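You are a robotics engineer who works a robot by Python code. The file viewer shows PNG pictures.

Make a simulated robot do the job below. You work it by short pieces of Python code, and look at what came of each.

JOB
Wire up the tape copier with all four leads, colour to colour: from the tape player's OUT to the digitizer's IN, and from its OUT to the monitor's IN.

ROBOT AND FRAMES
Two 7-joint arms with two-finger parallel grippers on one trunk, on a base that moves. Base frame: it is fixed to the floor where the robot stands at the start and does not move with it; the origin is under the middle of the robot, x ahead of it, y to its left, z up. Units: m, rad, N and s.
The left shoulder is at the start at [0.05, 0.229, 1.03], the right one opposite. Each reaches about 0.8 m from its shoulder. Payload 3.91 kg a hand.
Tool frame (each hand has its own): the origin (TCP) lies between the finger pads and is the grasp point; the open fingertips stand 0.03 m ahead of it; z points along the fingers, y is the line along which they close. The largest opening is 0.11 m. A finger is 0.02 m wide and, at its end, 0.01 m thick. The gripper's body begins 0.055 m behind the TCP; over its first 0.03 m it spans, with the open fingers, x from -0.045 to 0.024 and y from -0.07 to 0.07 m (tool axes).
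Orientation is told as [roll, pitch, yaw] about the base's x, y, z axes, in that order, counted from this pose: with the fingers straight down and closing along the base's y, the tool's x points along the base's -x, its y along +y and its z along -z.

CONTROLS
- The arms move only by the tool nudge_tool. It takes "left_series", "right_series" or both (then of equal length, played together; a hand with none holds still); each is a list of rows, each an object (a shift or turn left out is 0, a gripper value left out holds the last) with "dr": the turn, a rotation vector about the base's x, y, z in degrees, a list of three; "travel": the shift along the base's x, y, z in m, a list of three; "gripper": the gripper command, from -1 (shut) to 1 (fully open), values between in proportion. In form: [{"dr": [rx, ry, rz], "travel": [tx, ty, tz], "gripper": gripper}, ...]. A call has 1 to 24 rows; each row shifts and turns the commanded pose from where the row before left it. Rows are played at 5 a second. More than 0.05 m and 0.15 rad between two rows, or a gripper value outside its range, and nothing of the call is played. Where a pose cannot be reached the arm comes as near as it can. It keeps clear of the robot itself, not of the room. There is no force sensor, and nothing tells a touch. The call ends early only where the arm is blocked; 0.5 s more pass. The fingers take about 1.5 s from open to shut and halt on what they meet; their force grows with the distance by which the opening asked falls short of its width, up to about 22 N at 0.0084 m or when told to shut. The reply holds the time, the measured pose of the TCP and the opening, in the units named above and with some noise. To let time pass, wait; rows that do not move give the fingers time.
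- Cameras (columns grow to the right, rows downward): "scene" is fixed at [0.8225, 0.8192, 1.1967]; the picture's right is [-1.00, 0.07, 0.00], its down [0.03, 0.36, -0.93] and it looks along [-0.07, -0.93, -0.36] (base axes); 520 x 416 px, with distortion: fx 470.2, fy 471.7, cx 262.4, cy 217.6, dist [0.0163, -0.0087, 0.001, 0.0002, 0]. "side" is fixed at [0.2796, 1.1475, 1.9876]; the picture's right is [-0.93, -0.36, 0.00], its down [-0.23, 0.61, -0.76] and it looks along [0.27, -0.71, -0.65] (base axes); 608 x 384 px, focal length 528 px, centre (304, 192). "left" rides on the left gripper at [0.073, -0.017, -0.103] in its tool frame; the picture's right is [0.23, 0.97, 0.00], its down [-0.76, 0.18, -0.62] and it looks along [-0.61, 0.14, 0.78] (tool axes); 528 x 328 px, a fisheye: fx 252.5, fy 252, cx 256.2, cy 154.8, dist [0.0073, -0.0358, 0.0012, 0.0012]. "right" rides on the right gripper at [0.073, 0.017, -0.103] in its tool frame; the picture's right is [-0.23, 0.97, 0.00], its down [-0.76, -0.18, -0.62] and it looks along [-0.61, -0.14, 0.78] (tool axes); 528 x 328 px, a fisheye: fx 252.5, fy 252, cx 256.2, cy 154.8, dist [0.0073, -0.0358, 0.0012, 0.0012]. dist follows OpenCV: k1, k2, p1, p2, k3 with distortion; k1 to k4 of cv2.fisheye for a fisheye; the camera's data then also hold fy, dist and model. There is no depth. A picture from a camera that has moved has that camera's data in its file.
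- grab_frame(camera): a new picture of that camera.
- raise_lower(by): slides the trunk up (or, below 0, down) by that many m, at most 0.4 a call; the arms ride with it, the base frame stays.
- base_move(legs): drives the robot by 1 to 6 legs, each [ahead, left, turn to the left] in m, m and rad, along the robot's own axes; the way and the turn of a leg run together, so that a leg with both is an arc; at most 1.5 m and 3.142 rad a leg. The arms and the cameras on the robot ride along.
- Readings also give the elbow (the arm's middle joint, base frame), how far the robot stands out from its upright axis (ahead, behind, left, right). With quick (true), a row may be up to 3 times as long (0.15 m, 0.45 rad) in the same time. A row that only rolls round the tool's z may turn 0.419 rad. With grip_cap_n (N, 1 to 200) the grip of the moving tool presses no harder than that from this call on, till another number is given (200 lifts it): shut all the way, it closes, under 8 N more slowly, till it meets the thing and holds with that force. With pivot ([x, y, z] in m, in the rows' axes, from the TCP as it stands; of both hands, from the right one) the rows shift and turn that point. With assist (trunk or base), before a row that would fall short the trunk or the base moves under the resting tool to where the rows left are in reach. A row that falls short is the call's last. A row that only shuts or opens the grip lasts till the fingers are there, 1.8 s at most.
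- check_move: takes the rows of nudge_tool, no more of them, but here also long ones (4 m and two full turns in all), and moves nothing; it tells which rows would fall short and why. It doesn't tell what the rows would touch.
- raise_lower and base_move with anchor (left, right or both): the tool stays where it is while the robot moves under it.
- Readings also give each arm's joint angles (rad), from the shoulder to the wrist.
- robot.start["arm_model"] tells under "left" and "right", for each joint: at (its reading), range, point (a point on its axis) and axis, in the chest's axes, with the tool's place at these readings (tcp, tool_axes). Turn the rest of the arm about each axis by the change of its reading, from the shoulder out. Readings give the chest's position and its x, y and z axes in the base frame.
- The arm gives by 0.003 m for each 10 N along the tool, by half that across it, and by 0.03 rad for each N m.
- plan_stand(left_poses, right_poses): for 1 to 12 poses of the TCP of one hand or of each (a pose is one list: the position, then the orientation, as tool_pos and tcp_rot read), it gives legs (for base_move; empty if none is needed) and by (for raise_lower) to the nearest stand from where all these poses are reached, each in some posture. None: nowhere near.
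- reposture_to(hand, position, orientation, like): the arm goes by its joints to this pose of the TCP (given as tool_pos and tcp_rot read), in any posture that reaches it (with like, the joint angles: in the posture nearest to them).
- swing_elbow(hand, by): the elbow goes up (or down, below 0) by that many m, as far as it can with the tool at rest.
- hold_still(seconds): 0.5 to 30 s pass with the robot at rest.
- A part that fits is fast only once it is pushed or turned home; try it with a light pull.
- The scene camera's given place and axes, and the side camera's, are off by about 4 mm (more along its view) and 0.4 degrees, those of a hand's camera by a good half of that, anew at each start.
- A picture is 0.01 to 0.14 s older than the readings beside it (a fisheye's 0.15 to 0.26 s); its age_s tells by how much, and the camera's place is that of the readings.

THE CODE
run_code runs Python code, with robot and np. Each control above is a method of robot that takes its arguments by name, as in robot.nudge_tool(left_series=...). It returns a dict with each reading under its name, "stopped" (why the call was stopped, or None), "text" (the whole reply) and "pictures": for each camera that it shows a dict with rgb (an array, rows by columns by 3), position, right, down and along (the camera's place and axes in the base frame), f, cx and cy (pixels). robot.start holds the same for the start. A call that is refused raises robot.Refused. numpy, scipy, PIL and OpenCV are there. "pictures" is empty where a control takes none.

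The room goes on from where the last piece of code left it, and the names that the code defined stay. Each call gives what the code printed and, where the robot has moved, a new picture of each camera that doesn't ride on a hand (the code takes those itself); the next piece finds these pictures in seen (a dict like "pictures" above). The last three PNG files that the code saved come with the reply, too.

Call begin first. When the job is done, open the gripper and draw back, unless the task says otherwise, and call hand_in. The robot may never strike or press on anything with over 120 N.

Request:
begin()

```text
The code runs in /workdir/runs/start0.
clock: 0.0
left_tool_pos: [0.5089, 0.1644, 0.9649]
left_tcp_rot: [0.0, 0.001, 0.0]
left_width: 0.1099
left_joint angles: [1.536, 0.522, -1.108, 1.468, 1.489, -2.011, 0.92]
left_elbow: [0.3292, 0.3684, 1.0287]
right_tool_pos: [0.4604, -0.1921, 1.0167]
right_tcp_rot: [0.001, 0.002, 0.0]
right_width: 0.1098
right_joint angles: [1.723, 0.679, -1.216, 1.628, -1.414, 2.011, -2.136]
right_elbow: [0.2982, -0.4103, 1.0741]
trunk travel left (down, up): [-0.25, 0.253]
robot x, y, heading: [0.0003, 0.0027, -0.001]
stands out: [0.556, 0.295, 0.441, 0.48]
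chest position: [0.0002, -0.0012, 1.0296]
chest axes: [[1.0, 0.0, 0.0], [0.0, 1.0, 0.0], [0.0, 0.0, 1.0]]
at 0 s; pictures: scene, side
```

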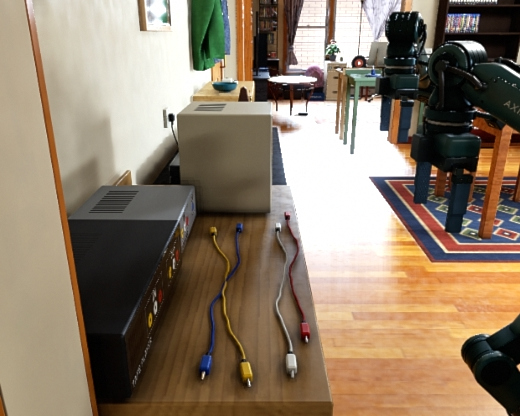

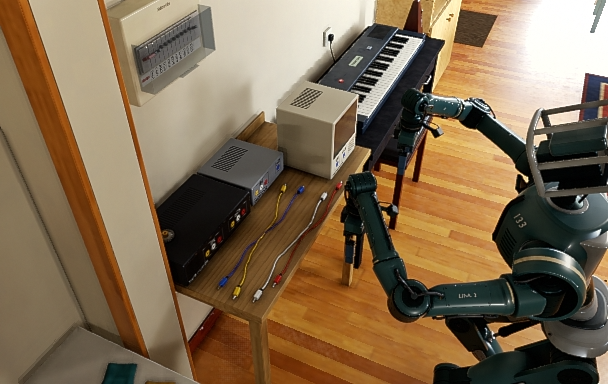

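```python
import numpy as np, cv2
from PIL import Image
print(robot.start.keys())
print(robot.start['arm_model'])
for k,v in robot.start['pictures'].items():
    print(k,{a:b for a,b in v.items() if a!='rgb'})
def save(p,name,s=2):
    im=Image.fromarray(p['rgb']); im=im.resize((im.width*s,im.height*s),Image.BICUBIC); im.save(name)
r=robot.grab_frame(camera='left'); print(r['text']); save(r['pictures']['left'],'l.png')
print({a:b for a,b in r['pictures']['left'].items() if a!='rgb'})
r=robot.grab_frame(camera='right'); save(r['pictures']['right'],'r.png')
save(robot.start['pictures']['scene'],'s.png',3)
```

```text
dict_keys(['stopped', 'text', 'clock', 'left_tool_pos', 'left_tcp_rot', 'left_width', 'left_joint angles', 'left_elbow', 'right_tool_pos', 'right_tcp_rot', 'right_width', 'right_joint angles', 'right_elbow', 'trunk travel left (down, up)', 'robot x, y, heading', 'stands out', 'chest position', 'chest axes', 'pictures', 'arm_model'])
{'left': {'at': [1.53519, 0.52255, -1.10759, 1.46835, 1.48824, -2.0101, 0.92014], 'range': [[-1.15192, 2.96706], [-0.40143, 2.56563], [-2.56563, 2.56563], [0.03491, 2.51327], [-2.86234, 2.86234], [-2.00713, 2.00713], [-3.00197, 3.00197]], 'point': [[0.05, 0.1646, 0.0], [0.05, 0.229, 0.0], [0.1305, 0.2754, -0.0029], [0.3277, 0.3682, -0.0009], [0.3966, 0.3106, 0.0384], [0.5085, 0.1637, 0.1251], [0.5085, 0.1637, 0.0701]], 'axis': [[0.0, -1.0, 0.0], [0.0356, 0.0, 0.9994], [-0.866, -0.4991, 0.0308], [0.191, -0.3872, -0.902], [-0.5482, 0.7202, -0.4252], [-0.7957, -0.6057, 0.0001], [0.0001, 0.0, 1.0]], 'slides': [False, False, False, False, False, False, False], 'tcp': [0.5084, 0.1637, -0.0649], 'tool_axes': [[-1.0, -0.0001, 0.0001], [-0.0001, 1.0, 0.0], [-0.0001, 0.0, -1.0]]}, 'right': {'at': [1.72212, 0.67911, -1.21562, 1.62769, -1.41389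, 2.00992, -2.13681], 'range': [[-1.15192, 2.96706], [-0.40143, 2.56563], [-2.56563, 2.56563], [0.03491, 2.51327], [-2.86234, 2.86234], [-2.00713, 2.00713], [-3.00197, 3.00197]], 'point': [[0.05, -0.1646, 0.0], [0.05, -0.229, 0.0], [0.1215, -0.2874, 0.0109], [0.2991, -0.4091, 0.045], [0.3616, -0.3475, 0.0887], [0.4606, -0.1916, 0.1754], [0.4606, -0.1916, 0.1204]], 'axis': [[0.0, -1.0, 0.0], [0.1507, 0.0, -0.9886], [0.7692, -0.6281, 0.1173], [-0.3572, -0.2706, 0.894], [0.4852, 0.7641, 0.4251], [-0.8441, 0.5361, -0.0002], [0.0001, -0.0001, -1.0]], 'slides': [False, False, False, False, False, False, False], 'tcp': [0.4606, -0.1916, -0.0146], 'tool_axes': [[-1.0, -0.0002, -0.0001], [-0.0002, 1.0, -0.0001], [0.0001, -0.0001, -1.0]]}}
scene {'position': array([0.8225, 0.8192, 1.1967]), 'right': array([-0.9974,  0.0718,  0.    ]), 'down': array([ 0.0258,  0.358 , -0.9334]), 'along': array([-0.067 , -0.9309, -0.359 ]), 'f': 470.2, 'cx': 262.4, 'cy': 217.6, 'fy': 471.7, 'dist': array([ 0.0163, -0.0087,  0.001 ,  0.0002,  0.    ]), 'model': 'radial', 'age_s': 0.063}
right {'position': array([ 0.3864, -0.1754,  1.1189]), 'right': array([0.2267, 0.974 , 0.0011]), 'down': array([ 0.7612, -0.1779,  0.6236]), 'along': array([ 0.6075, -0.1405, -0.7817]), 'f': 252.5, 'cx': 256.2, 'cy': 154.8, 'fy': 252.0, 'dist': array([ 0.0073, -0.0358,  0.0012,  0.0012]), 'model': 'fisheye', 'age_s': 0.236}
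left {'position': array([0.4359, 0.1463, 1.0672]), 'right': array([-2.270e-01,  9.739e-01, -8.000e-04]), 'down': array([0.7613, 0.1779, 0.6234]), 'along': array([ 0.6073,  0.1409, -0.7818]), 'f': 252.5, 'cx': 256.2, 'cy': 154.8, 'fy': 252.0, 'dist': array([ 0.0073, -0.0358,  0.0012,  0.0012]), 'model': 'fisheye', 'age_s': 0.244}
side {'position': array([0.2796, 1.1475, 1.9876]), 'right': array([-0.9327, -0.3606,  0.    ]), 'down': array([-0.2342,  0.6057, -0.7605]), 'along': array([ 0.2742, -0.7093, -0.6494]), 'f': 527.5, 'cx': 304.0, 'cy': 192.0, 'age_s': 0.103}
taken
{'position': array([0.4359, 0.1463, 1.0672]), 'right': array([-2.270e-01,  9.739e-01, -8.000e-04]), 'down': array([0.7613, 0.1779, 0.6234]), 'along': array([ 0.6073,  0.1409, -0.7818]), 'f': 252.5, 'cx': 256.2, 'cy': 154.8, 'fy': 252.0, 'dist': array([ 0.0073, -0.0358,  0.0012,  0.0012]), 'model': 'fisheye', 'age_s': 0.244}
at 0 s; pictures: l.png, r.png, s.png
```

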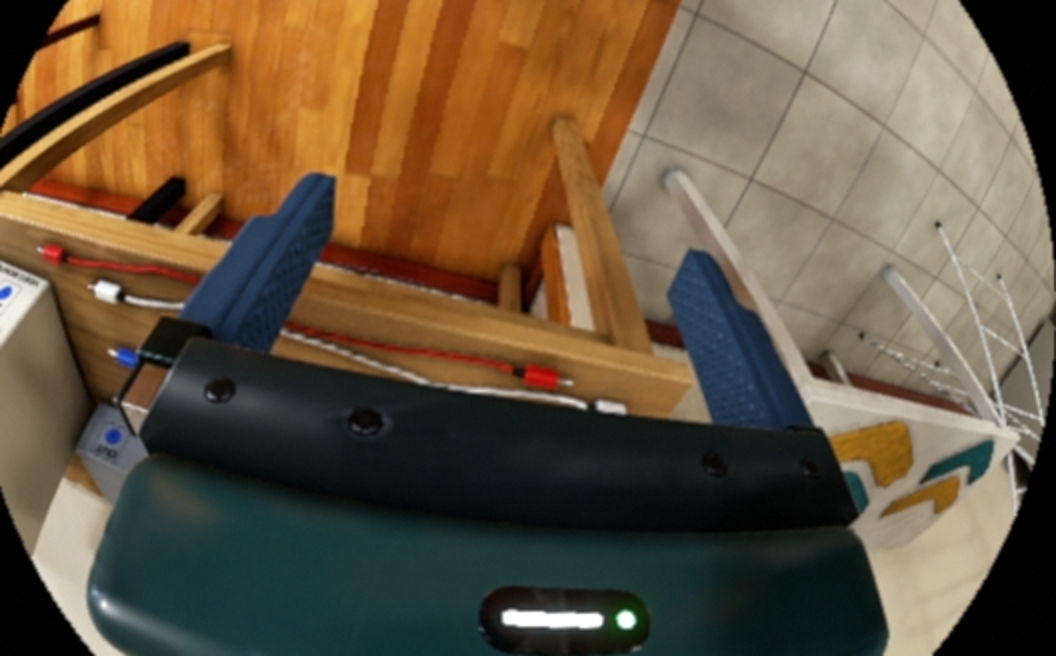

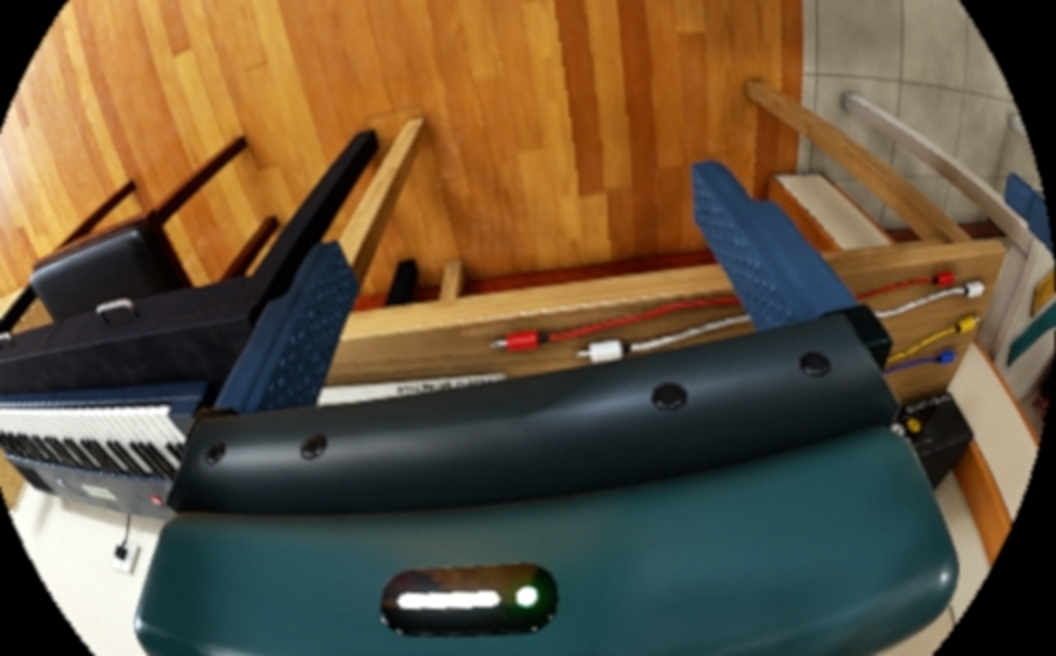

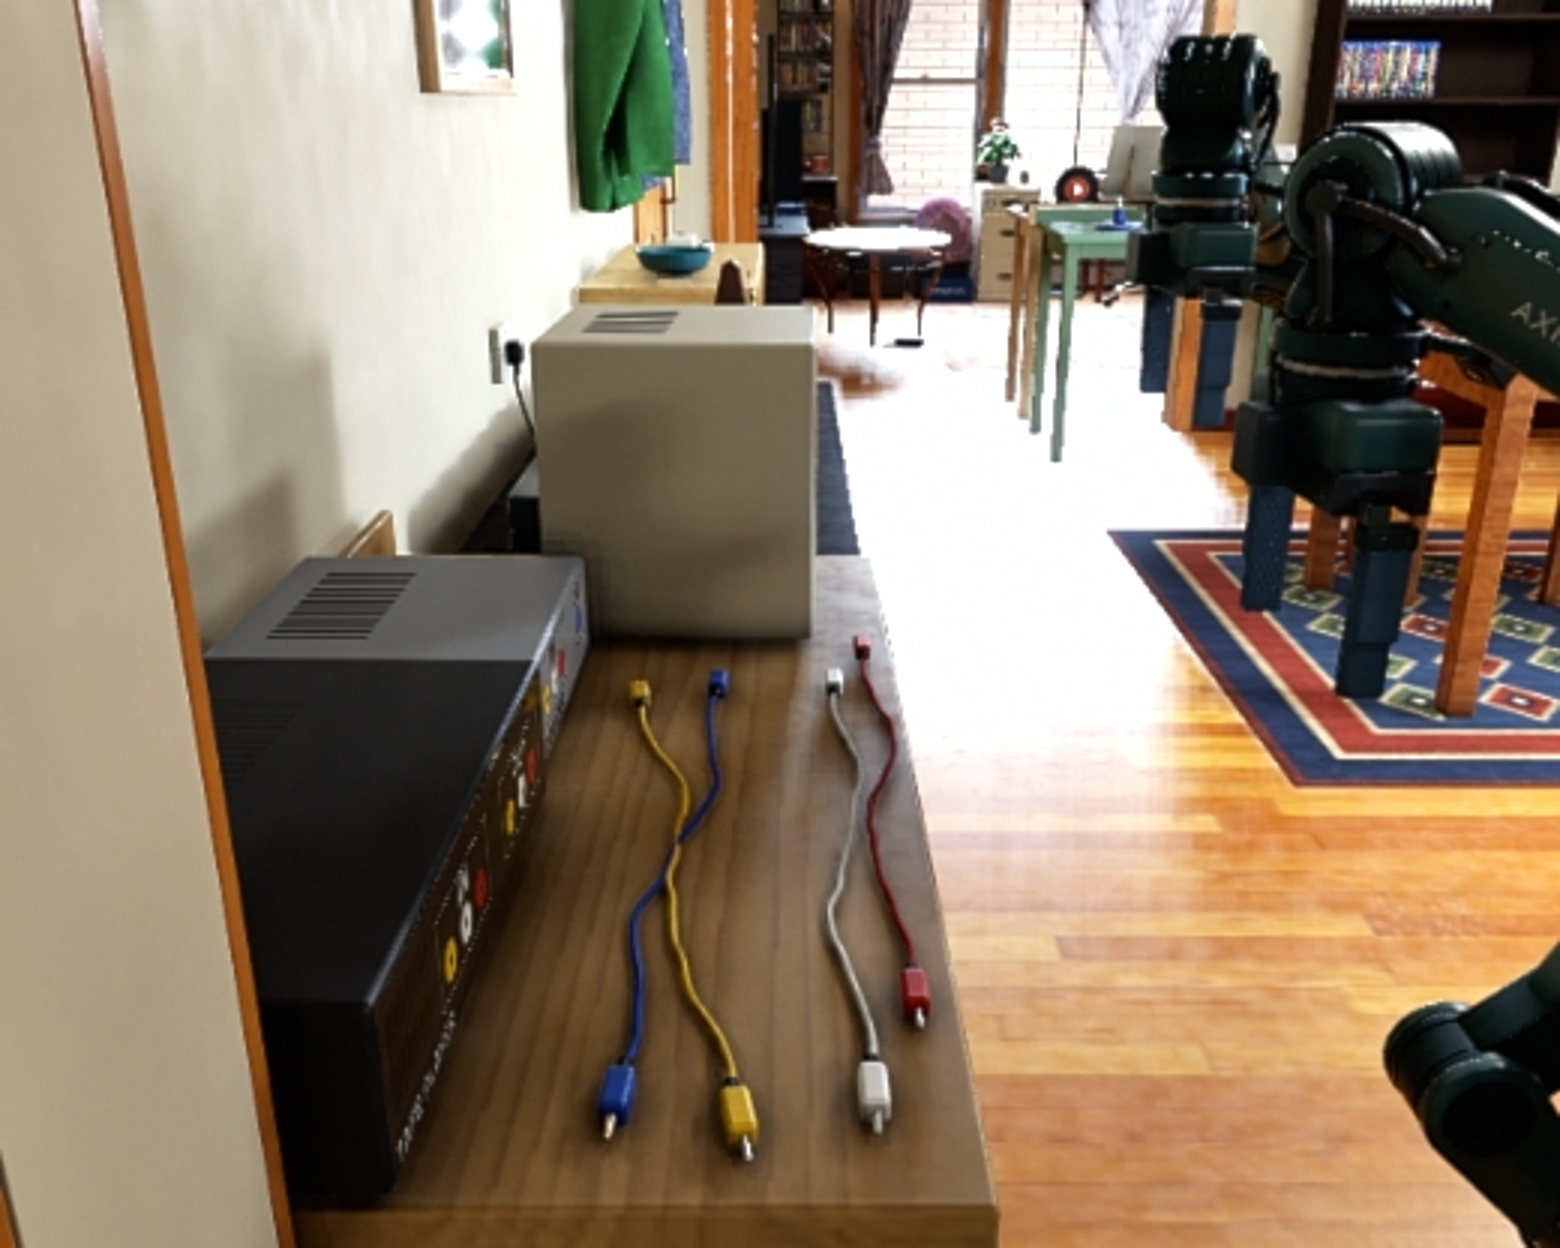

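```python
from scipy.spatial.transform import Rotation as Rot
def ray(p,uv):
    uv=np.array(uv,float).reshape(-1,1,2)
    K=np.array([[p['f'],0,p['cx']],[0,p.get('fy',p['f']),p['cy']],[0,0,1]])
    m=p.get('model')
    if m=='fisheye': n=cv2.fisheye.undistortPoints(uv,K,np.array(p['dist'],float))
    elif m=='radial': n=cv2.undistortPoints(uv,K,np.array(p['dist'],float))
    else: n=cv2.undistortPoints(uv,K,np.zeros(5))
    n=n.reshape(-1,2)
    d=n[:,:1]*p['right']+n[:,1:]*p['down']+p['along']
    d/=np.linalg.norm(d,axis=1,keepdims=True)
    return d[0] if len(d)==1 else d
def proj(p,X):
    X=np.array(X,float).reshape(-1,3)-p['position']
    c=np.stack([X@p['right'],X@p['down'],X@p['along']],1)
    fx,fy=p['f'],p.get('fy',p['f'])
    m=p.get('model')
    if m=='fisheye':
        r=np.hypot(c[:,0],c[:,1]); th=np.arctan2(r,c[:,2]); k=p['dist']
        td=th*(1+k[0]*th**2+k[1]*th**4+k[2]*th**6+k[3]*th**8)
        s=td/np.maximum(r,1e-12)
        o=np.stack([fx*c[:,0]*s+p['cx'],fy*c[:,1]*s+p['cy']],1)
    else:
        K=np.array([[fx,0,p['cx']],[0,fy,p['cy']],[0,0,1]])
        o=cv2.projectPoints(c,np.zeros(3),np.zeros(3),K,np.array(p.get('dist',np.zeros(5)),float))[0].reshape(-1,2)
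    return o[0] if len(o)==1 else o
def tri(obs):
    A=np.zeros((3,3));b=np.zeros(3)
    for p,uv in obs:
        d=ray(p,uv); M=np.eye(3)-np.outer(d,d); A+=M; b+=M@p['position']
    X=np.linalg.solve(A,b)
    return X,[np.round(proj(p,X)-np.array(uv),1) for p,uv in obs]
def onplane(p,uv,val,ax=2):
    d=ray(p,uv); t=(val-p['position'][ax])/d[ax]; return p['position']+t*d
def crop(p,name,x0,y0,x1,y1,s=6,grid=20):
    from PIL import ImageDraw
    im=Image.fromarray(p['rgb']).crop((x0,y0,x1,y1)).resize(((x1-x0)*s,(y1-y0)*s),Image.BICUBIC)
    d=ImageDraw.Draw(im)
    if grid:
        for x in range((x0//grid+1)*grid,x1,grid):
            d.line([((x-x0+.5)*s,0),((x-x0+.5)*s,10)],fill=(0,255,0)); d.text(((x-x0+.5)*s+2,10),str(x),fill=(0,255,0))
        for y in range((y0//grid+1)*grid,y1,grid):
            d.line([(0,(y-y0+.5)*s),(10,(y-y0+.5)*s)],fill=(0,255,0)); d.text((12,(y-y0+.5)*s-5),str(y),fill=(0,255,0))
    im.save(name)
np.set_printoptions(precision=4,suppress=True,linewidth=160)
S0=robot.start['pictures']['scene']; D0=robot.start['pictures']['side']
crop(D0,'a.png',150,70,390,330,5)
```

```text
at 0 s; pictures: a.png
```

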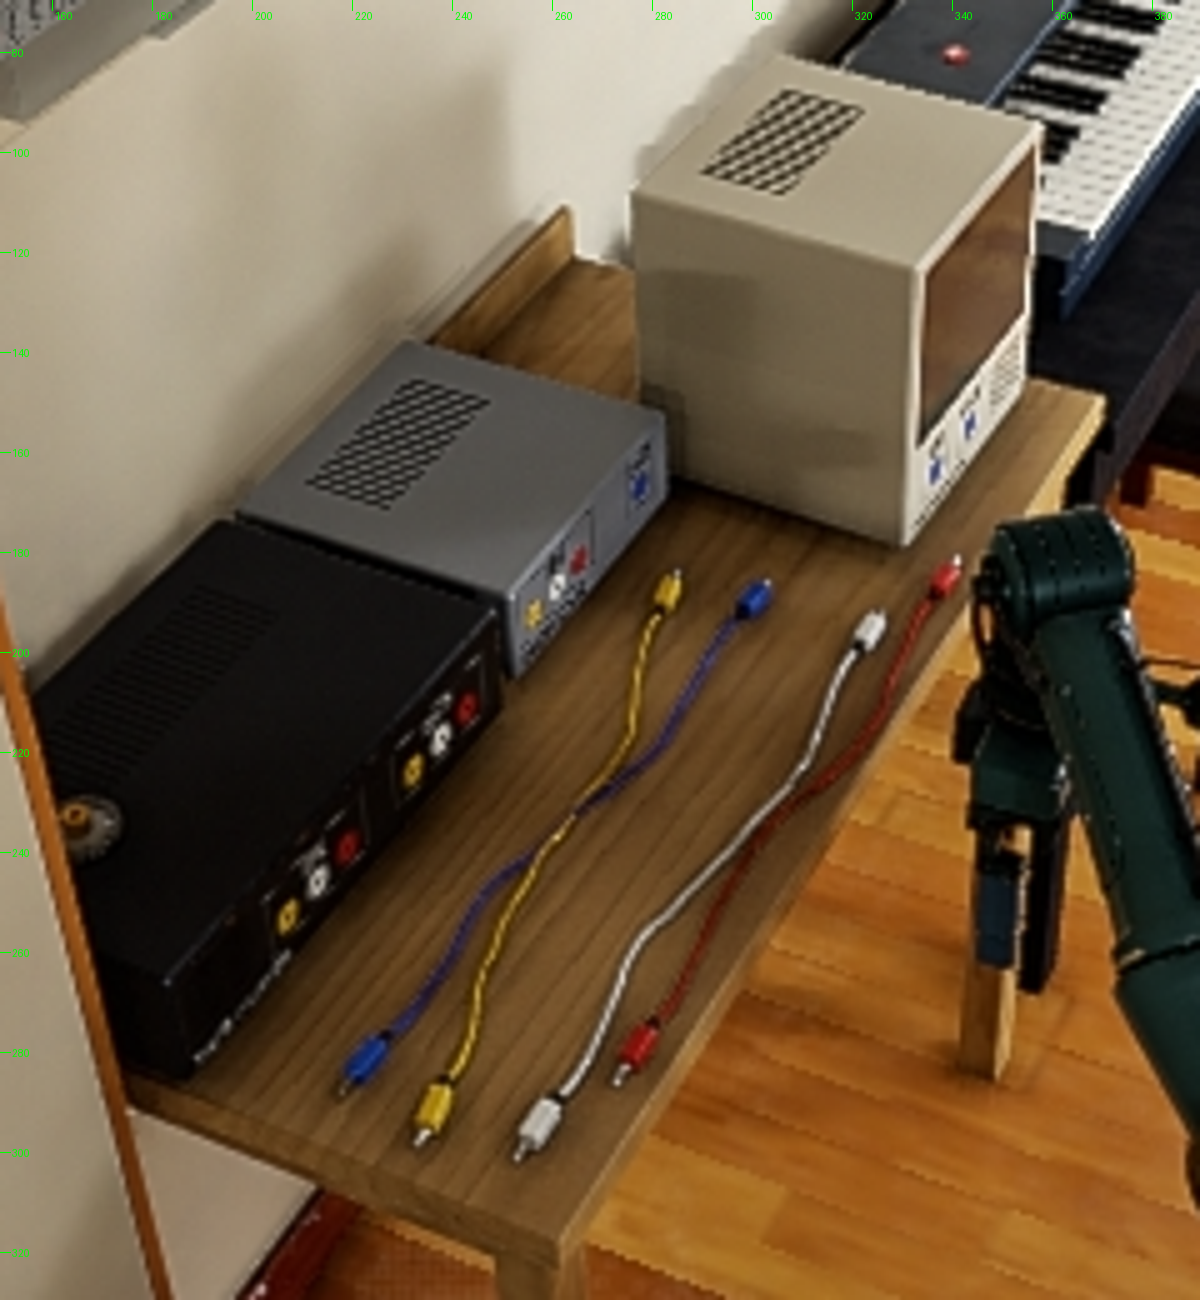

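```python
def s3(x,y): return ((x+.5)/3-.5,(y+.5)/3-.5)
def d5(x,y): return (150+x/5-.5,70+y/5-.5)
pts={'blueL':(s3(617,1092),d5(367,1058)),'yelL':(s3(738,1112),d5(434,1106)),'whL':(s3(873,1088),d5(540,1124)),'redL':(s3(915,991),d5(638,1046)),
'yelR':(s3(640,691),d5(667,594)),'blueR':(s3(718,683),d5(754,600)),'whR':(s3(834,682),d5(871,630)),'redR':(s3(862,646),d5(944,579)),
'tablecorner':(s3(997,1207),d5(560,1243)),'monBL':(s3(811,637),d5(905,546)),'monTL':(s3(814,343),d5(917,268)),'monTLback':(s3(533,343),d5(633,192)),'monTR':(s3(812,307),d5(1041,124)),
'tapeTL':(s3(372,1003),d5(168,982)),'tapeBL':(s3(392,1190),d5(187,1078)),'digTR':(s3(582,558),d5(665,412)),'digTL':(s3(535,660),d5(510,592)),
'tY1':(s3(451,960),d5(288,916)),'tW1':(s3(466,922),d5(318,881)),'tR1':(s3(481,888),d5(347,847)),'tY2':(s3(511,817),d5(413,772)),'tR2':(s3(532,765),d5(467,708)),'dB':(s3(578,618),d5(640,486)),'dR':(s3(561,662),d5(579,559))}
for k,(a,b) in pts.items(): print(k,*tri([(S0,a),(D0,b)]))
```

```text
blueL [0.8613 0.2987 0.7904] [array([-0.1,  0. ]), array([0. , 0.1])]
yelL [0.8084 0.3172 0.7915] [array([-0.1, -0.1]), array([0. , 0.1])]
whL [0.7473 0.3056 0.7907] [array([0.3, 0.5]), array([-0.1, -0.2])]
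redL [0.7174 0.2336 0.7911] [array([0.1, 0.2]), array([-0., -0.])]
yelR [ 0.861  -0.1475  0.7962] [array([0.7, 0.6]), array([-0.3, -0.4])]
blueR [ 0.8031 -0.1674  0.7927] [array([0.7, 0.6]), array([-0.3, -0.4])]
whR [ 0.7156 -0.1678  0.7912] [array([0.4, 0.5]), array([-0.2, -0.3])]
redR [ 0.6855 -0.2368  0.7932] [array([0.5, 0.6]), array([-0.3, -0.4])]
tablecorner [0.7053 0.3706 0.7816] [array([-0. ,  0.1]), array([0., 0.])]
monBL [ 0.7242 -0.2639  0.7917] [array([0.6, 0.6]), array([-0.3, -0.5])]
monTL [ 0.7234 -0.2612  1.0303] [array([0.7, 0.6]), array([-0.4, -0.5])]
monTLback [ 0.9366 -0.2812  1.0297] [array([0.8, 0.5]), array([-0.5, -0.4])]
monTR [ 0.7042 -0.4767  1.0281] [array([1.3, 1. ]), array([-0.8, -0.9])]
tapeTL [0.9481 0.352  0.8781] [array([0.3, 0.3]), array([-0.1, -0.1])]
tapeBL [0.9511 0.3495 0.7887] [array([-0.9, -0.8]), array([0.3, 0.5])]
digTR [ 0.9073 -0.2585  0.8656] [array([0.5, 0.4]), array([-0.3, -0.3])]
digTL [ 0.9231 -0.0341  0.8672] [array([0.5, 0.4]), array([-0.2, -0.2])]
tY1 [0.9391 0.2441 0.8265] [array([-0. ,  0.1]), array([0., 0.])]
tW1 [0.9364 0.2123 0.827 ] [array([0.2, 0.2]), array([-0. , -0.1])]
tR1 [0.9333 0.1809 0.8274] [array([0.1, 0.1]), array([-0., -0.])]
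tY2 [0.9256 0.108  0.829 ] [array([0.4, 0.4]), array([-0.2, -0.2])]
tR2 [0.9203 0.042  0.8292] [array([0.4, 0.4]), array([-0.2, -0.2])]
dB [ 0.9088 -0.2131  0.8312] [array([0.7, 0.6]), array([-0.4, -0.4])]
dR [ 0.9151 -0.122   0.831 ] [array([0.6, 0.5]), array([-0.3, -0.3])]
at 0 s; pictures: none, as the robot has not moved
```

```python
R0=np.diag([-1.,1,-1])
def Rof(rpy): return Rot.from_euler('xyz',rpy).as_matrix()@R0
def rpyof(R): return Rot.from_matrix(R@R0.T).as_euler('xyz')
def Rd(r,p,y): return Rof(np.radians([r,p,y]))
last=dict(robot.start)
def upd(r):
    global last
    if 'left_tool_pos' in r: last=r
    if r.get('stopped'): print('STOPPED',r['stopped'])
    return r
def pose(h): return np.array(last[h+'_tool_pos']),Rof(last[h+'_tcp_rot'])
def rows_to(p0,Ra,p1,Rb,step=0.04,rstep=0.13,n=None):
    d=np.array(p1)-p0; rv=Rot.from_matrix(Rb@Ra.T).as_rotvec()
    if n is None: n=int(max(1,np.ceil(np.linalg.norm(d)/step),np.ceil(np.linalg.norm(rv)/rstep)))
    return [{'travel':[float(x) for x in d/n],'dr':[float(x) for x in np.degrees(rv)/n]} for _ in range(n)]
def show(h=None):
    for k in ([h] if h else ['left','right']):
        print(k,np.array(last[k+'_tool_pos']),np.degrees(last[k+'_tcp_rot']).round(1),'w',last[k+'_width'],'q',np.array(last[k+'_joint angles']).round(2),'elb',np.array(last[k+'_elbow']).round(2))
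def chk(h,p,R):
    p0,Ra=pose(h)
    r=robot.check_move(**{h+'_series':rows_to(p0,Ra,p,R,n=12)}); print(r['text'])
r=robot.grab_frame(camera='left'); print(r.keys())
chk('left',[0.70,0.17,0.96],Rd(0,-45,0))
chk('right',[0.60,-0.30,0.93],Rd(0,-45,0))
print(robot.plan_stand(left_poses=[[0.9,0.24,0.85,0,0,-0.09],[0.81,0.32,0.815,0,0,1.5],[0.86,0.3,0.815,0,0,1.5]],right_poses=[[0.88,-0.06,0.85,0,0,-0.09],[0.86,-0.15,0.815,0,0,-1.6]])['text'])
```

```text
dict_keys(['stopped', 'text', 'taken', 'pictures'])
every row is in reach
every row is in reach
legs: [[0.375, 0.0, 0.0]]
by: 0.0
at 0 s; pictures: scene, side
```

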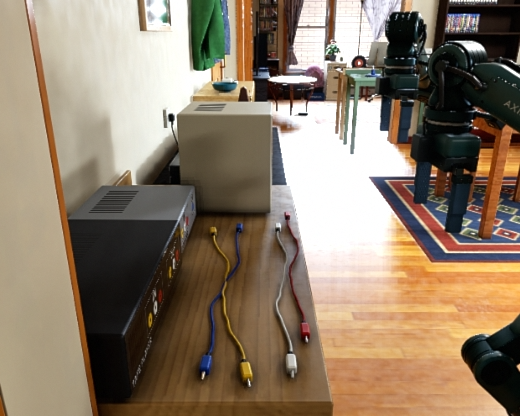

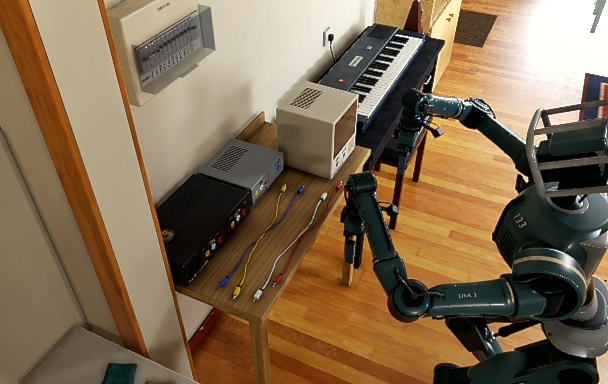

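```python
def play(h,rows,**kw):
    r=None
    for i in range(0,len(rows),24):
        r=upd(robot.nudge_tool(**{h+'_series':rows[i:i+24]},**kw))
        if r.get('stopped'): print(r['text']); break
    return r
def go(h,p,R=None,step=0.035,rstep=0.12,**kw):
    p0,Ra=pose(h)
    if R is None: R=Ra
    r=play(h,rows_to(p0,Ra,p,R,step,rstep),**kw)
    p1,Rb=pose(h)
    e=np.linalg.norm(p1-p); er=np.linalg.norm(Rot.from_matrix(Rb@R.T).as_rotvec())
    if e>0.003 or er>0.02: print('ERR',h,p1-p,er)
    return r
def pic(c): return robot.grab_frame(camera=c)['pictures'][c]
r=go('left',[0.74,0.14,0.93],Rd(0,-35,0)); print(r['text'])
go('right',[0.60,-0.30,0.92],Rd(0,-35,0))
show()
L1=pic('left');R1=pic('right');save(L1,'l.png',3);save(R1,'r.png',3)
```

```text
ERR left [ 0.0012 -0.0028  0.0037] 0.007216536062017137
clock: 1.9
left_tool_pos: [0.7412, 0.1372, 0.9337]
left_tcp_rot: [0.006, -0.608, 0.001]
left_width: 0.1099
left_joint angles: [1.587, 0.143, -1.302, 0.63, 1.073, -1.204, 0.501]
left_elbow: [0.3615, 0.2544, 1.0414]
right_tool_pos: [0.4604, -0.1921, 1.0167]
right_tcp_rot: [0.001, 0.002, 0.0]
right_width: 0.1098
right_joint angles: [1.717, 0.681, -1.216, 1.632, -1.417, 2.005, -2.136]
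right_elbow: [0.2961, -0.4114, 1.0765]
left joints allow a turn about the tool's z of: [3.491, -2.618]
trunk travel left (down, up): [-0.25, 0.253]
robot x, y, heading: [0.0003, 0.0027, -0.001]
stands out: [0.766, 0.295, 0.322, 0.48]
chest position: [0.0001, 0.001, 1.0326]
chest axes: [[1.0, 0.0, 0.0], [0.0, 1.0, -0.0001], [0.0, 0.0001, 1.0]]
ERR right [0.0023 0.0024 0.0007] 0.004974070854545314
left [0.7412 0.1372 0.9336] [  0.3 -34.9   0.1] w 0.1099 q [ 1.59  0.15 -1.3   0.64  1.07 -1.2   0.51] elb [0.36 0.25 1.04]
right [ 0.6023 -0.2976  0.9207] [ -0.2 -35.2   0.2] w 0.1098 q [ 1.55  0.94 -1.4   1.62 -1.97  1.24 -2.43] elb [ 0.25 -0.47  1.03]
at 4 s; pictures: scene, side, l.png, r.png
```

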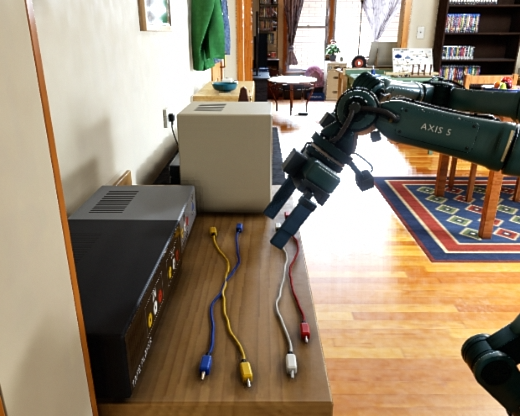

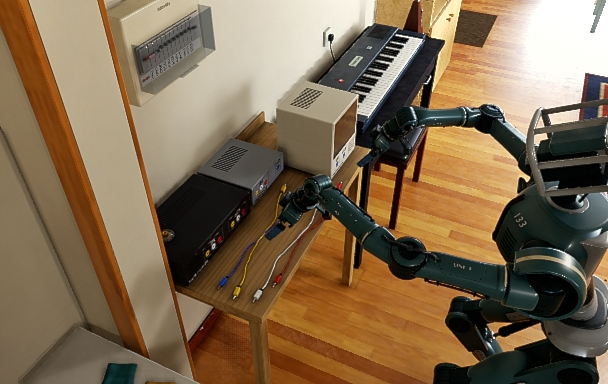

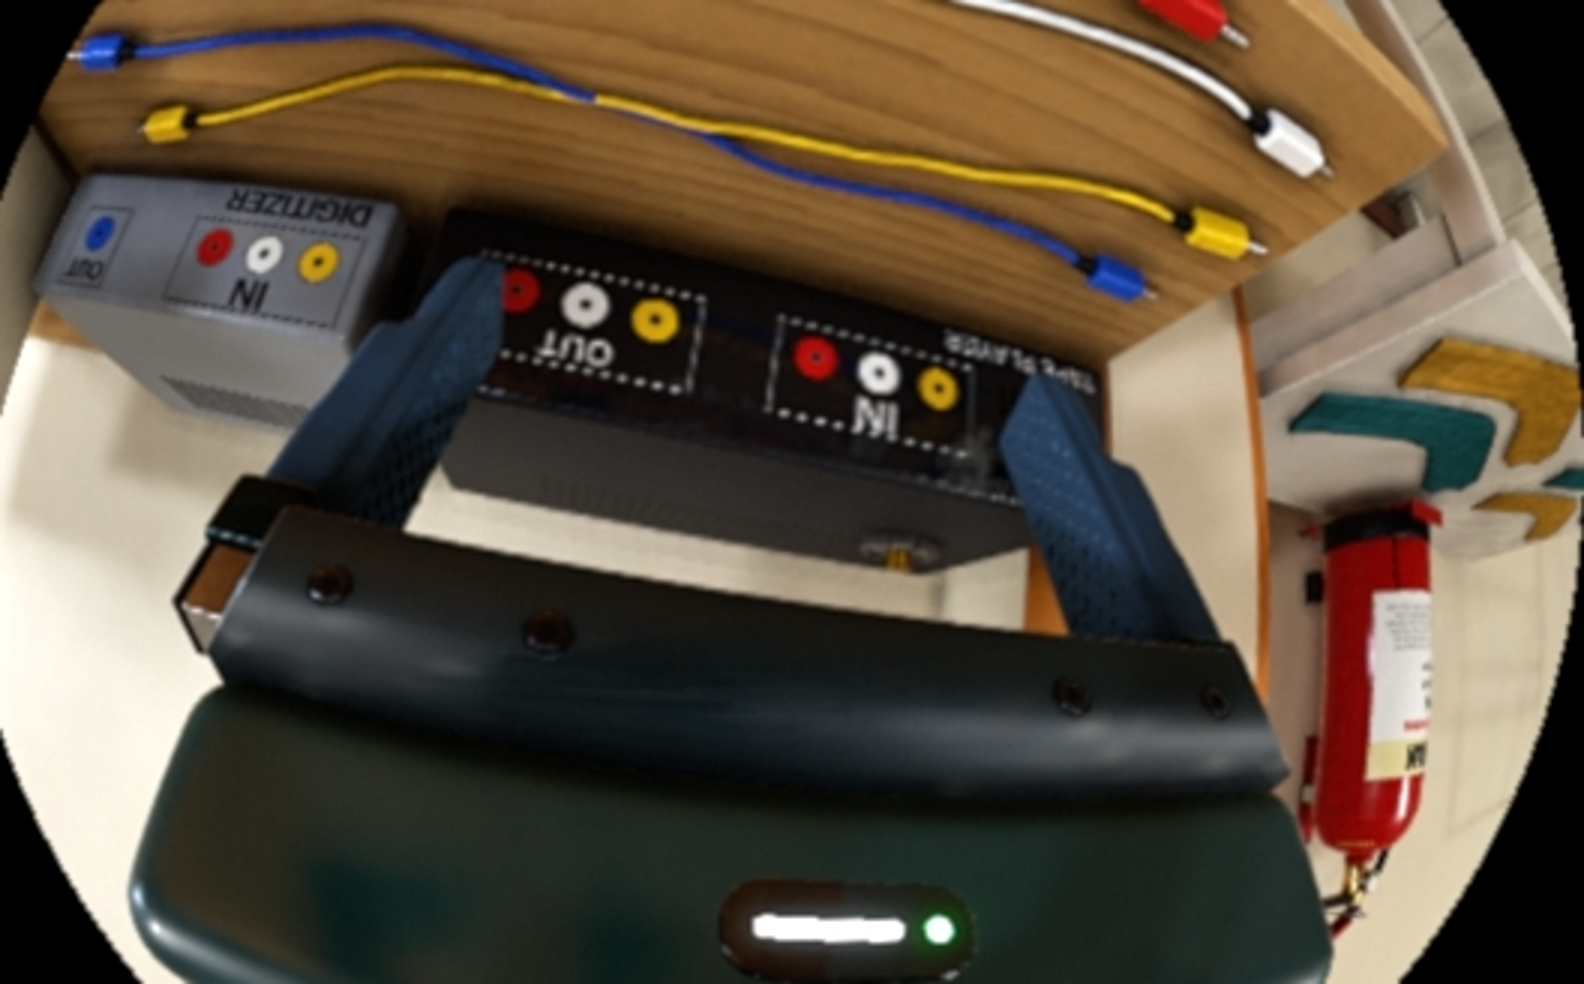

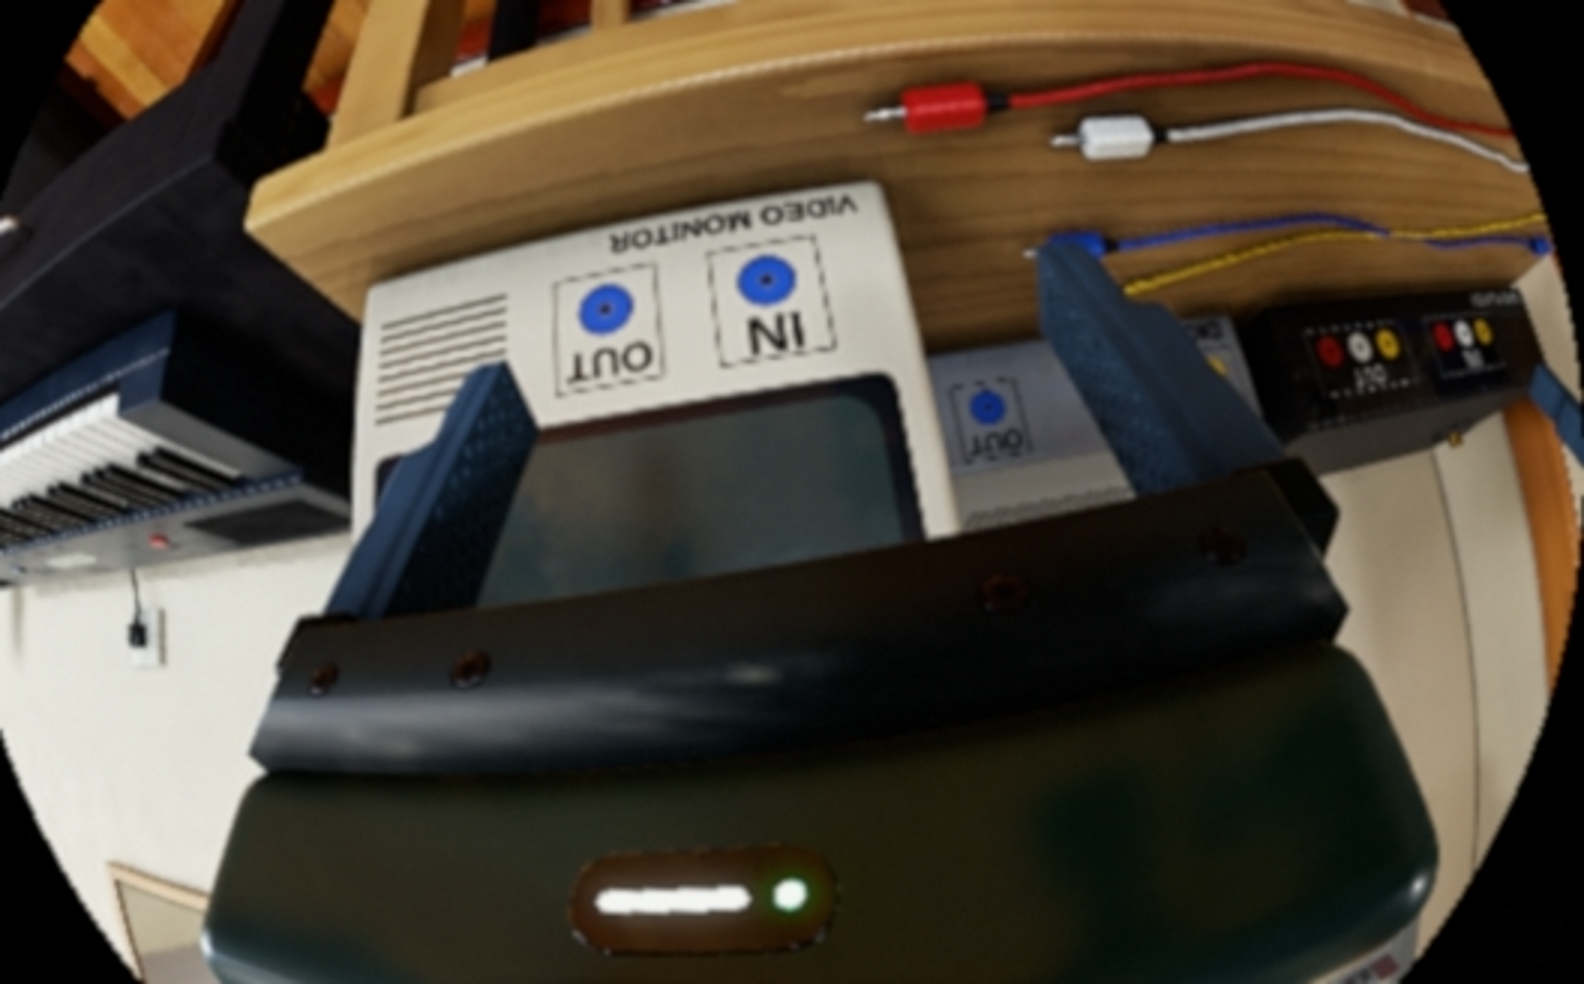

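```python
def l3(x,y): return s3(x,y)
print('monIN',tri([(R1,s3(766,279)),(D0,d5(936,470))]))
print('monOUT',tri([(R1,s3(605,309)),(D0,d5(970,424))]))
print('dB',tri([(R1,s3(987,407)),(L1,s3(100,233)),(D0,d5(640,486))]))
print('tY',tri([(R1,s3(1388,343)),(L1,s3(655,319)),(D0,d5(413,772))]))
print('knee',onplane(S0,(462,350),0.05,1),onplane(S0,(475,335),0.05,1))
crop(L1,'a.png',150,10,270,70,10)
go('right',[0.48,-0.25,0.95],Rd(0,-25,0))
go('left',[0.50,0.18,0.95],Rd(0,-25,0))
r=upd(robot.raise_lower(by=0.1)); print(r['text'])
```

```text
monIN (array([ 0.7154, -0.3096,  0.8245]), [array([-0.8,  2.7]), array([0.2, 0.8])])
monOUT (array([ 0.7091, -0.3687,  0.8261]), [array([-1.1,  3.1]), array([0.1, 1. ])])
dB (array([ 0.9091, -0.2128,  0.8239]), [array([-0.5,  2.6]), array([-0.9, -0.9]), array([-0.4,  1.2])])
tY (array([0.9244, 0.1073, 0.823 ]), [array([-0.5,  2.3]), array([ 0.2, -1.1]), array([0.5, 1.1])])
knee [0.3601 0.05   0.6014] [0.3386 0.05   0.6363]
ERR right [-0.0018 -0.0052 -0.0012] 0.005669705958617941
ERR left [-0.0022  0.0026 -0.0007] 0.007557950054329091
clock: 9.3
left_tool_pos: [0.4982, 0.1822, 1.0471]
left_tcp_rot: [-0.006, -0.439, 0.001]
left_width: 0.1099
left_joint angles: [1.518, 0.787, -1.225, 1.93, 1.25, -1.669, 1.066]
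left_elbow: [0.2802, 0.4352, 1.1277]
right_tool_pos: [0.4788, -0.2539, 1.0481]
right_tcp_rot: [0.004, -0.437, -0.006]
right_width: 0.1098
right_joint angles: [1.646, 1.049, -1.372, 2.019, -1.782, 1.543, -2.178]
right_elbow: [0.2191, -0.4886, 1.1525]
trunk travel left (down, up): [-0.354, 0.149]
robot x, y, heading: [0.0003, 0.0027, -0.001]
stands out: [0.52, 0.295, 0.503, 0.553]
chest position: [-0.0006, 0.0001, 1.1344]
chest axes: [[1.0, 0.0, 0.0001], [0.0, 1.0, 0.0], [-0.0001, 0.0, 1.0]]
at 9 s; pictures: scene, side, a.png
```

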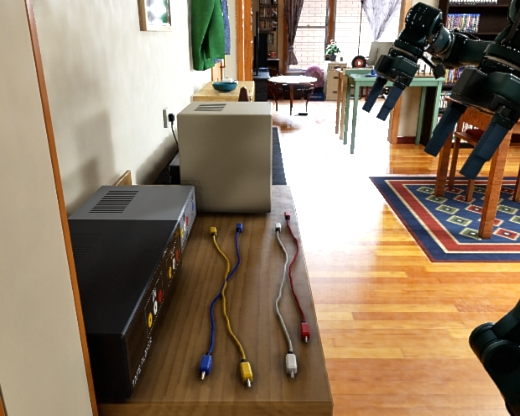

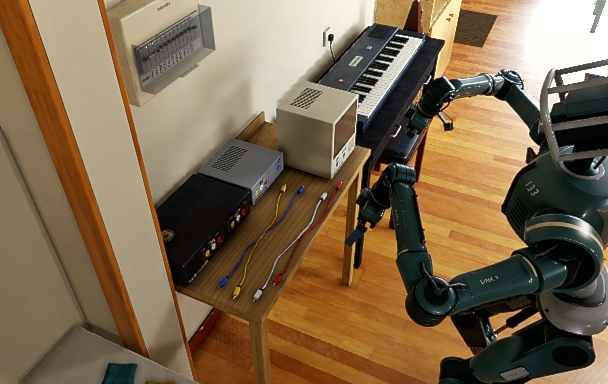

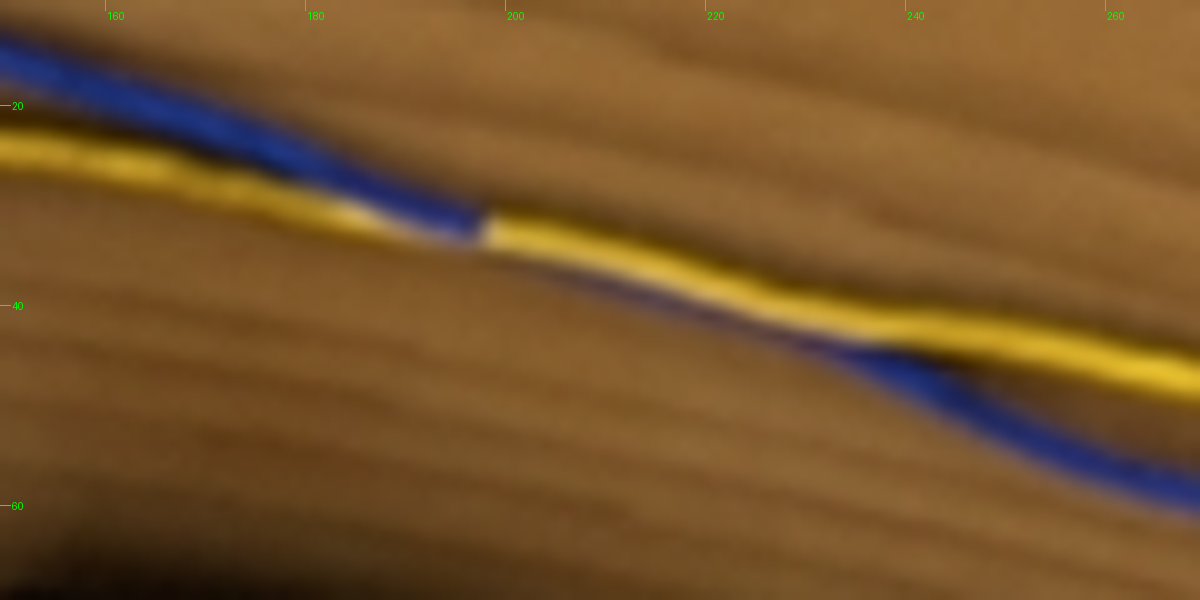

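```python
go('right',[0.44,-0.14,1.08],Rd(0,-20,0))
r=upd(robot.base_move(legs=[[0.27,0,0]])); print(r['text'])
for i in range(4):
    r=upd(robot.hold_still(seconds=0.5)); show(); print(r['robot x, y, heading'],r['chest position'])
```

```text
clock: 13.3
left_tool_pos: [0.7822, 0.1822, 1.0485]
left_tcp_rot: [-0.006, -0.439, 0.001]
left_width: 0.1099
left_joint angles: [1.52, 0.787, -1.225, 1.929, 1.251, -1.669, 1.065]
left_elbow: [0.5688, 0.4375, 1.1292]
right_tool_pos: [0.7255, -0.1404, 1.0804]
right_tcp_rot: [-0.009, -0.351, 0.003]
right_width: 0.1098
right_joint angles: [1.735, 0.712, -1.339, 2.016, -1.653, 1.738, -1.862]
right_elbow: [0.5775, -0.4173, 1.1799]
trunk travel left (down, up): [-0.355, 0.148]
robot x, y, heading: [0.2806, -0.0011, -0.001]
stands out: [0.521, 0.295, 0.503, 0.481]
chest position: [0.2841, -0.0002, 1.1347]
chest axes: [[1.0, 0.0, -0.0002], [0.0, 1.0, 0.0], [0.0002, 0.0, 1.0]]
left [0.7825 0.1824 1.0486] [ -0.3 -25.2   0.1] w 0.1099 q [ 1.52  0.79 -1.23  1.93  1.25 -1.67  1.06] elb [0.56 0.44 1.13]
right [ 0.7259 -0.1405  1.0805] [ -0.5 -20.1   0.2] w 0.1098 q [ 1.74  0.71 -1.34  2.02 -1.65  1.74 -1.86] elb [ 0.58 -0.42  1.18]
[0.2835, 0.0011, -0.001] [0.2843, -0.0002, 1.1347]
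left [0.7826 0.1824 1.0486] [ -0.3 -25.2   0.1] w 0.1099 q [ 1.52  0.79 -1.23  1.93  1.25 -1.67  1.06] elb [0.56 0.44 1.13]
right [ 0.7259 -0.1405  1.0805] [ -0.5 -20.1   0.2] w 0.1098 q [ 1.74  0.71 -1.34  2.02 -1.65  1.74 -1.86] elb [ 0.58 -0.42  1.18]
[0.2835, 0.0011, -0.001] [0.2844, -0.0002, 1.1347]
left [0.7825 0.1824 1.0486] [ -0.3 -25.2   0.1] w 0.1099 q [ 1.52  0.79 -1.23  1.93  1.25 -1.67  1.06] elb [0.56 0.44 1.13]
right [ 0.7259 -0.1405  1.0805] [ -0.5 -20.1   0.2] w 0.1098 q [ 1.74  0.71 -1.34  2.02 -1.65  1.74 -1.86] elb [ 0.58 -0.42  1.18]
[0.2835, 0.0011, -0.001] [0.2844, -0.0002, 1.1347]
left [0.7825 0.1823 1.0486] [ -0.3 -25.2   0.1] w 0.1099 q [ 1.52  0.79 -1.23  1.93  1.25 -1.67  1.06] elb [0.56 0.44 1.13]
right [ 0.7259 -0.1405  1.0805] [ -0.5 -20.1   0.2] w 0.1098 q [ 1.74  0.71 -1.34  2.02 -1.65  1.74 -1.86] elb [ 0.58 -0.42  1.18]
[0.2835, 0.0011, -0.001] [0.2844, -0.0002, 1.1347]
at 15 s; pictures: scene, side
```

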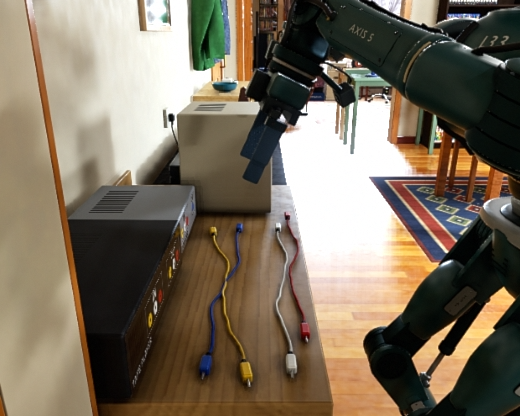

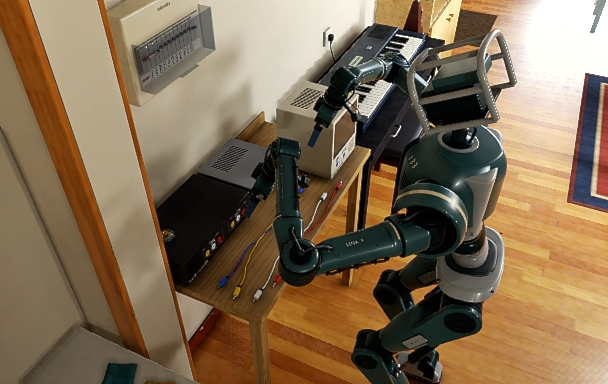

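```python
go('right',[0.63,-0.25,1.10],Rd(0,-20,0))
views={'left':[],'right':[]}
def snap(h,wait=0.5):
    upd(robot.hold_still(seconds=wait))
    p=dict(pic(h)); p['tcp'],p['R']=pose(h); p['h']=h; p['w']=last[h+'_width']
    return p
go('left',[0.82,0.12,0.95],Rd(0,-20,-5))
go('left',[0.87,0.075,0.865],Rd(0,-20,-5))
p=snap('left'); views['left'].append(p); show('left')
save(p,'l.png',3); crop(p,'a.png',170,60,350,170,8)
print(p['position'],p['tcp']+p['R']@np.array([0.073,-0.017,-0.103]),p['R'].T@(p['position']-p['tcp']),p['R'].T@p['right'],p['R'].T@p['down'],p['R'].T@p['along'])
```

```text
ERR left [-0.0008 -0.0041 -0.0013] 0.008687620753804044
left [0.8696 0.0711 0.864 ] [ -0.1 -19.8  -5.4] w 0.1099 q [ 1.27  0.34 -1.41  1.33  1.01 -1.34  0.91] elb [0.62 0.31 1.05]
[0.7668 0.0634 0.934 ] [0.7649 0.0641 0.9362] [ 0.0718 -0.0175 -0.1003] [ 0.2282  0.9736 -0.0016] [-0.7606  0.1773 -0.6246] [-0.6078  0.1439  0.781 ]
at 20 s; pictures: scene, side, l.png, a.png
```

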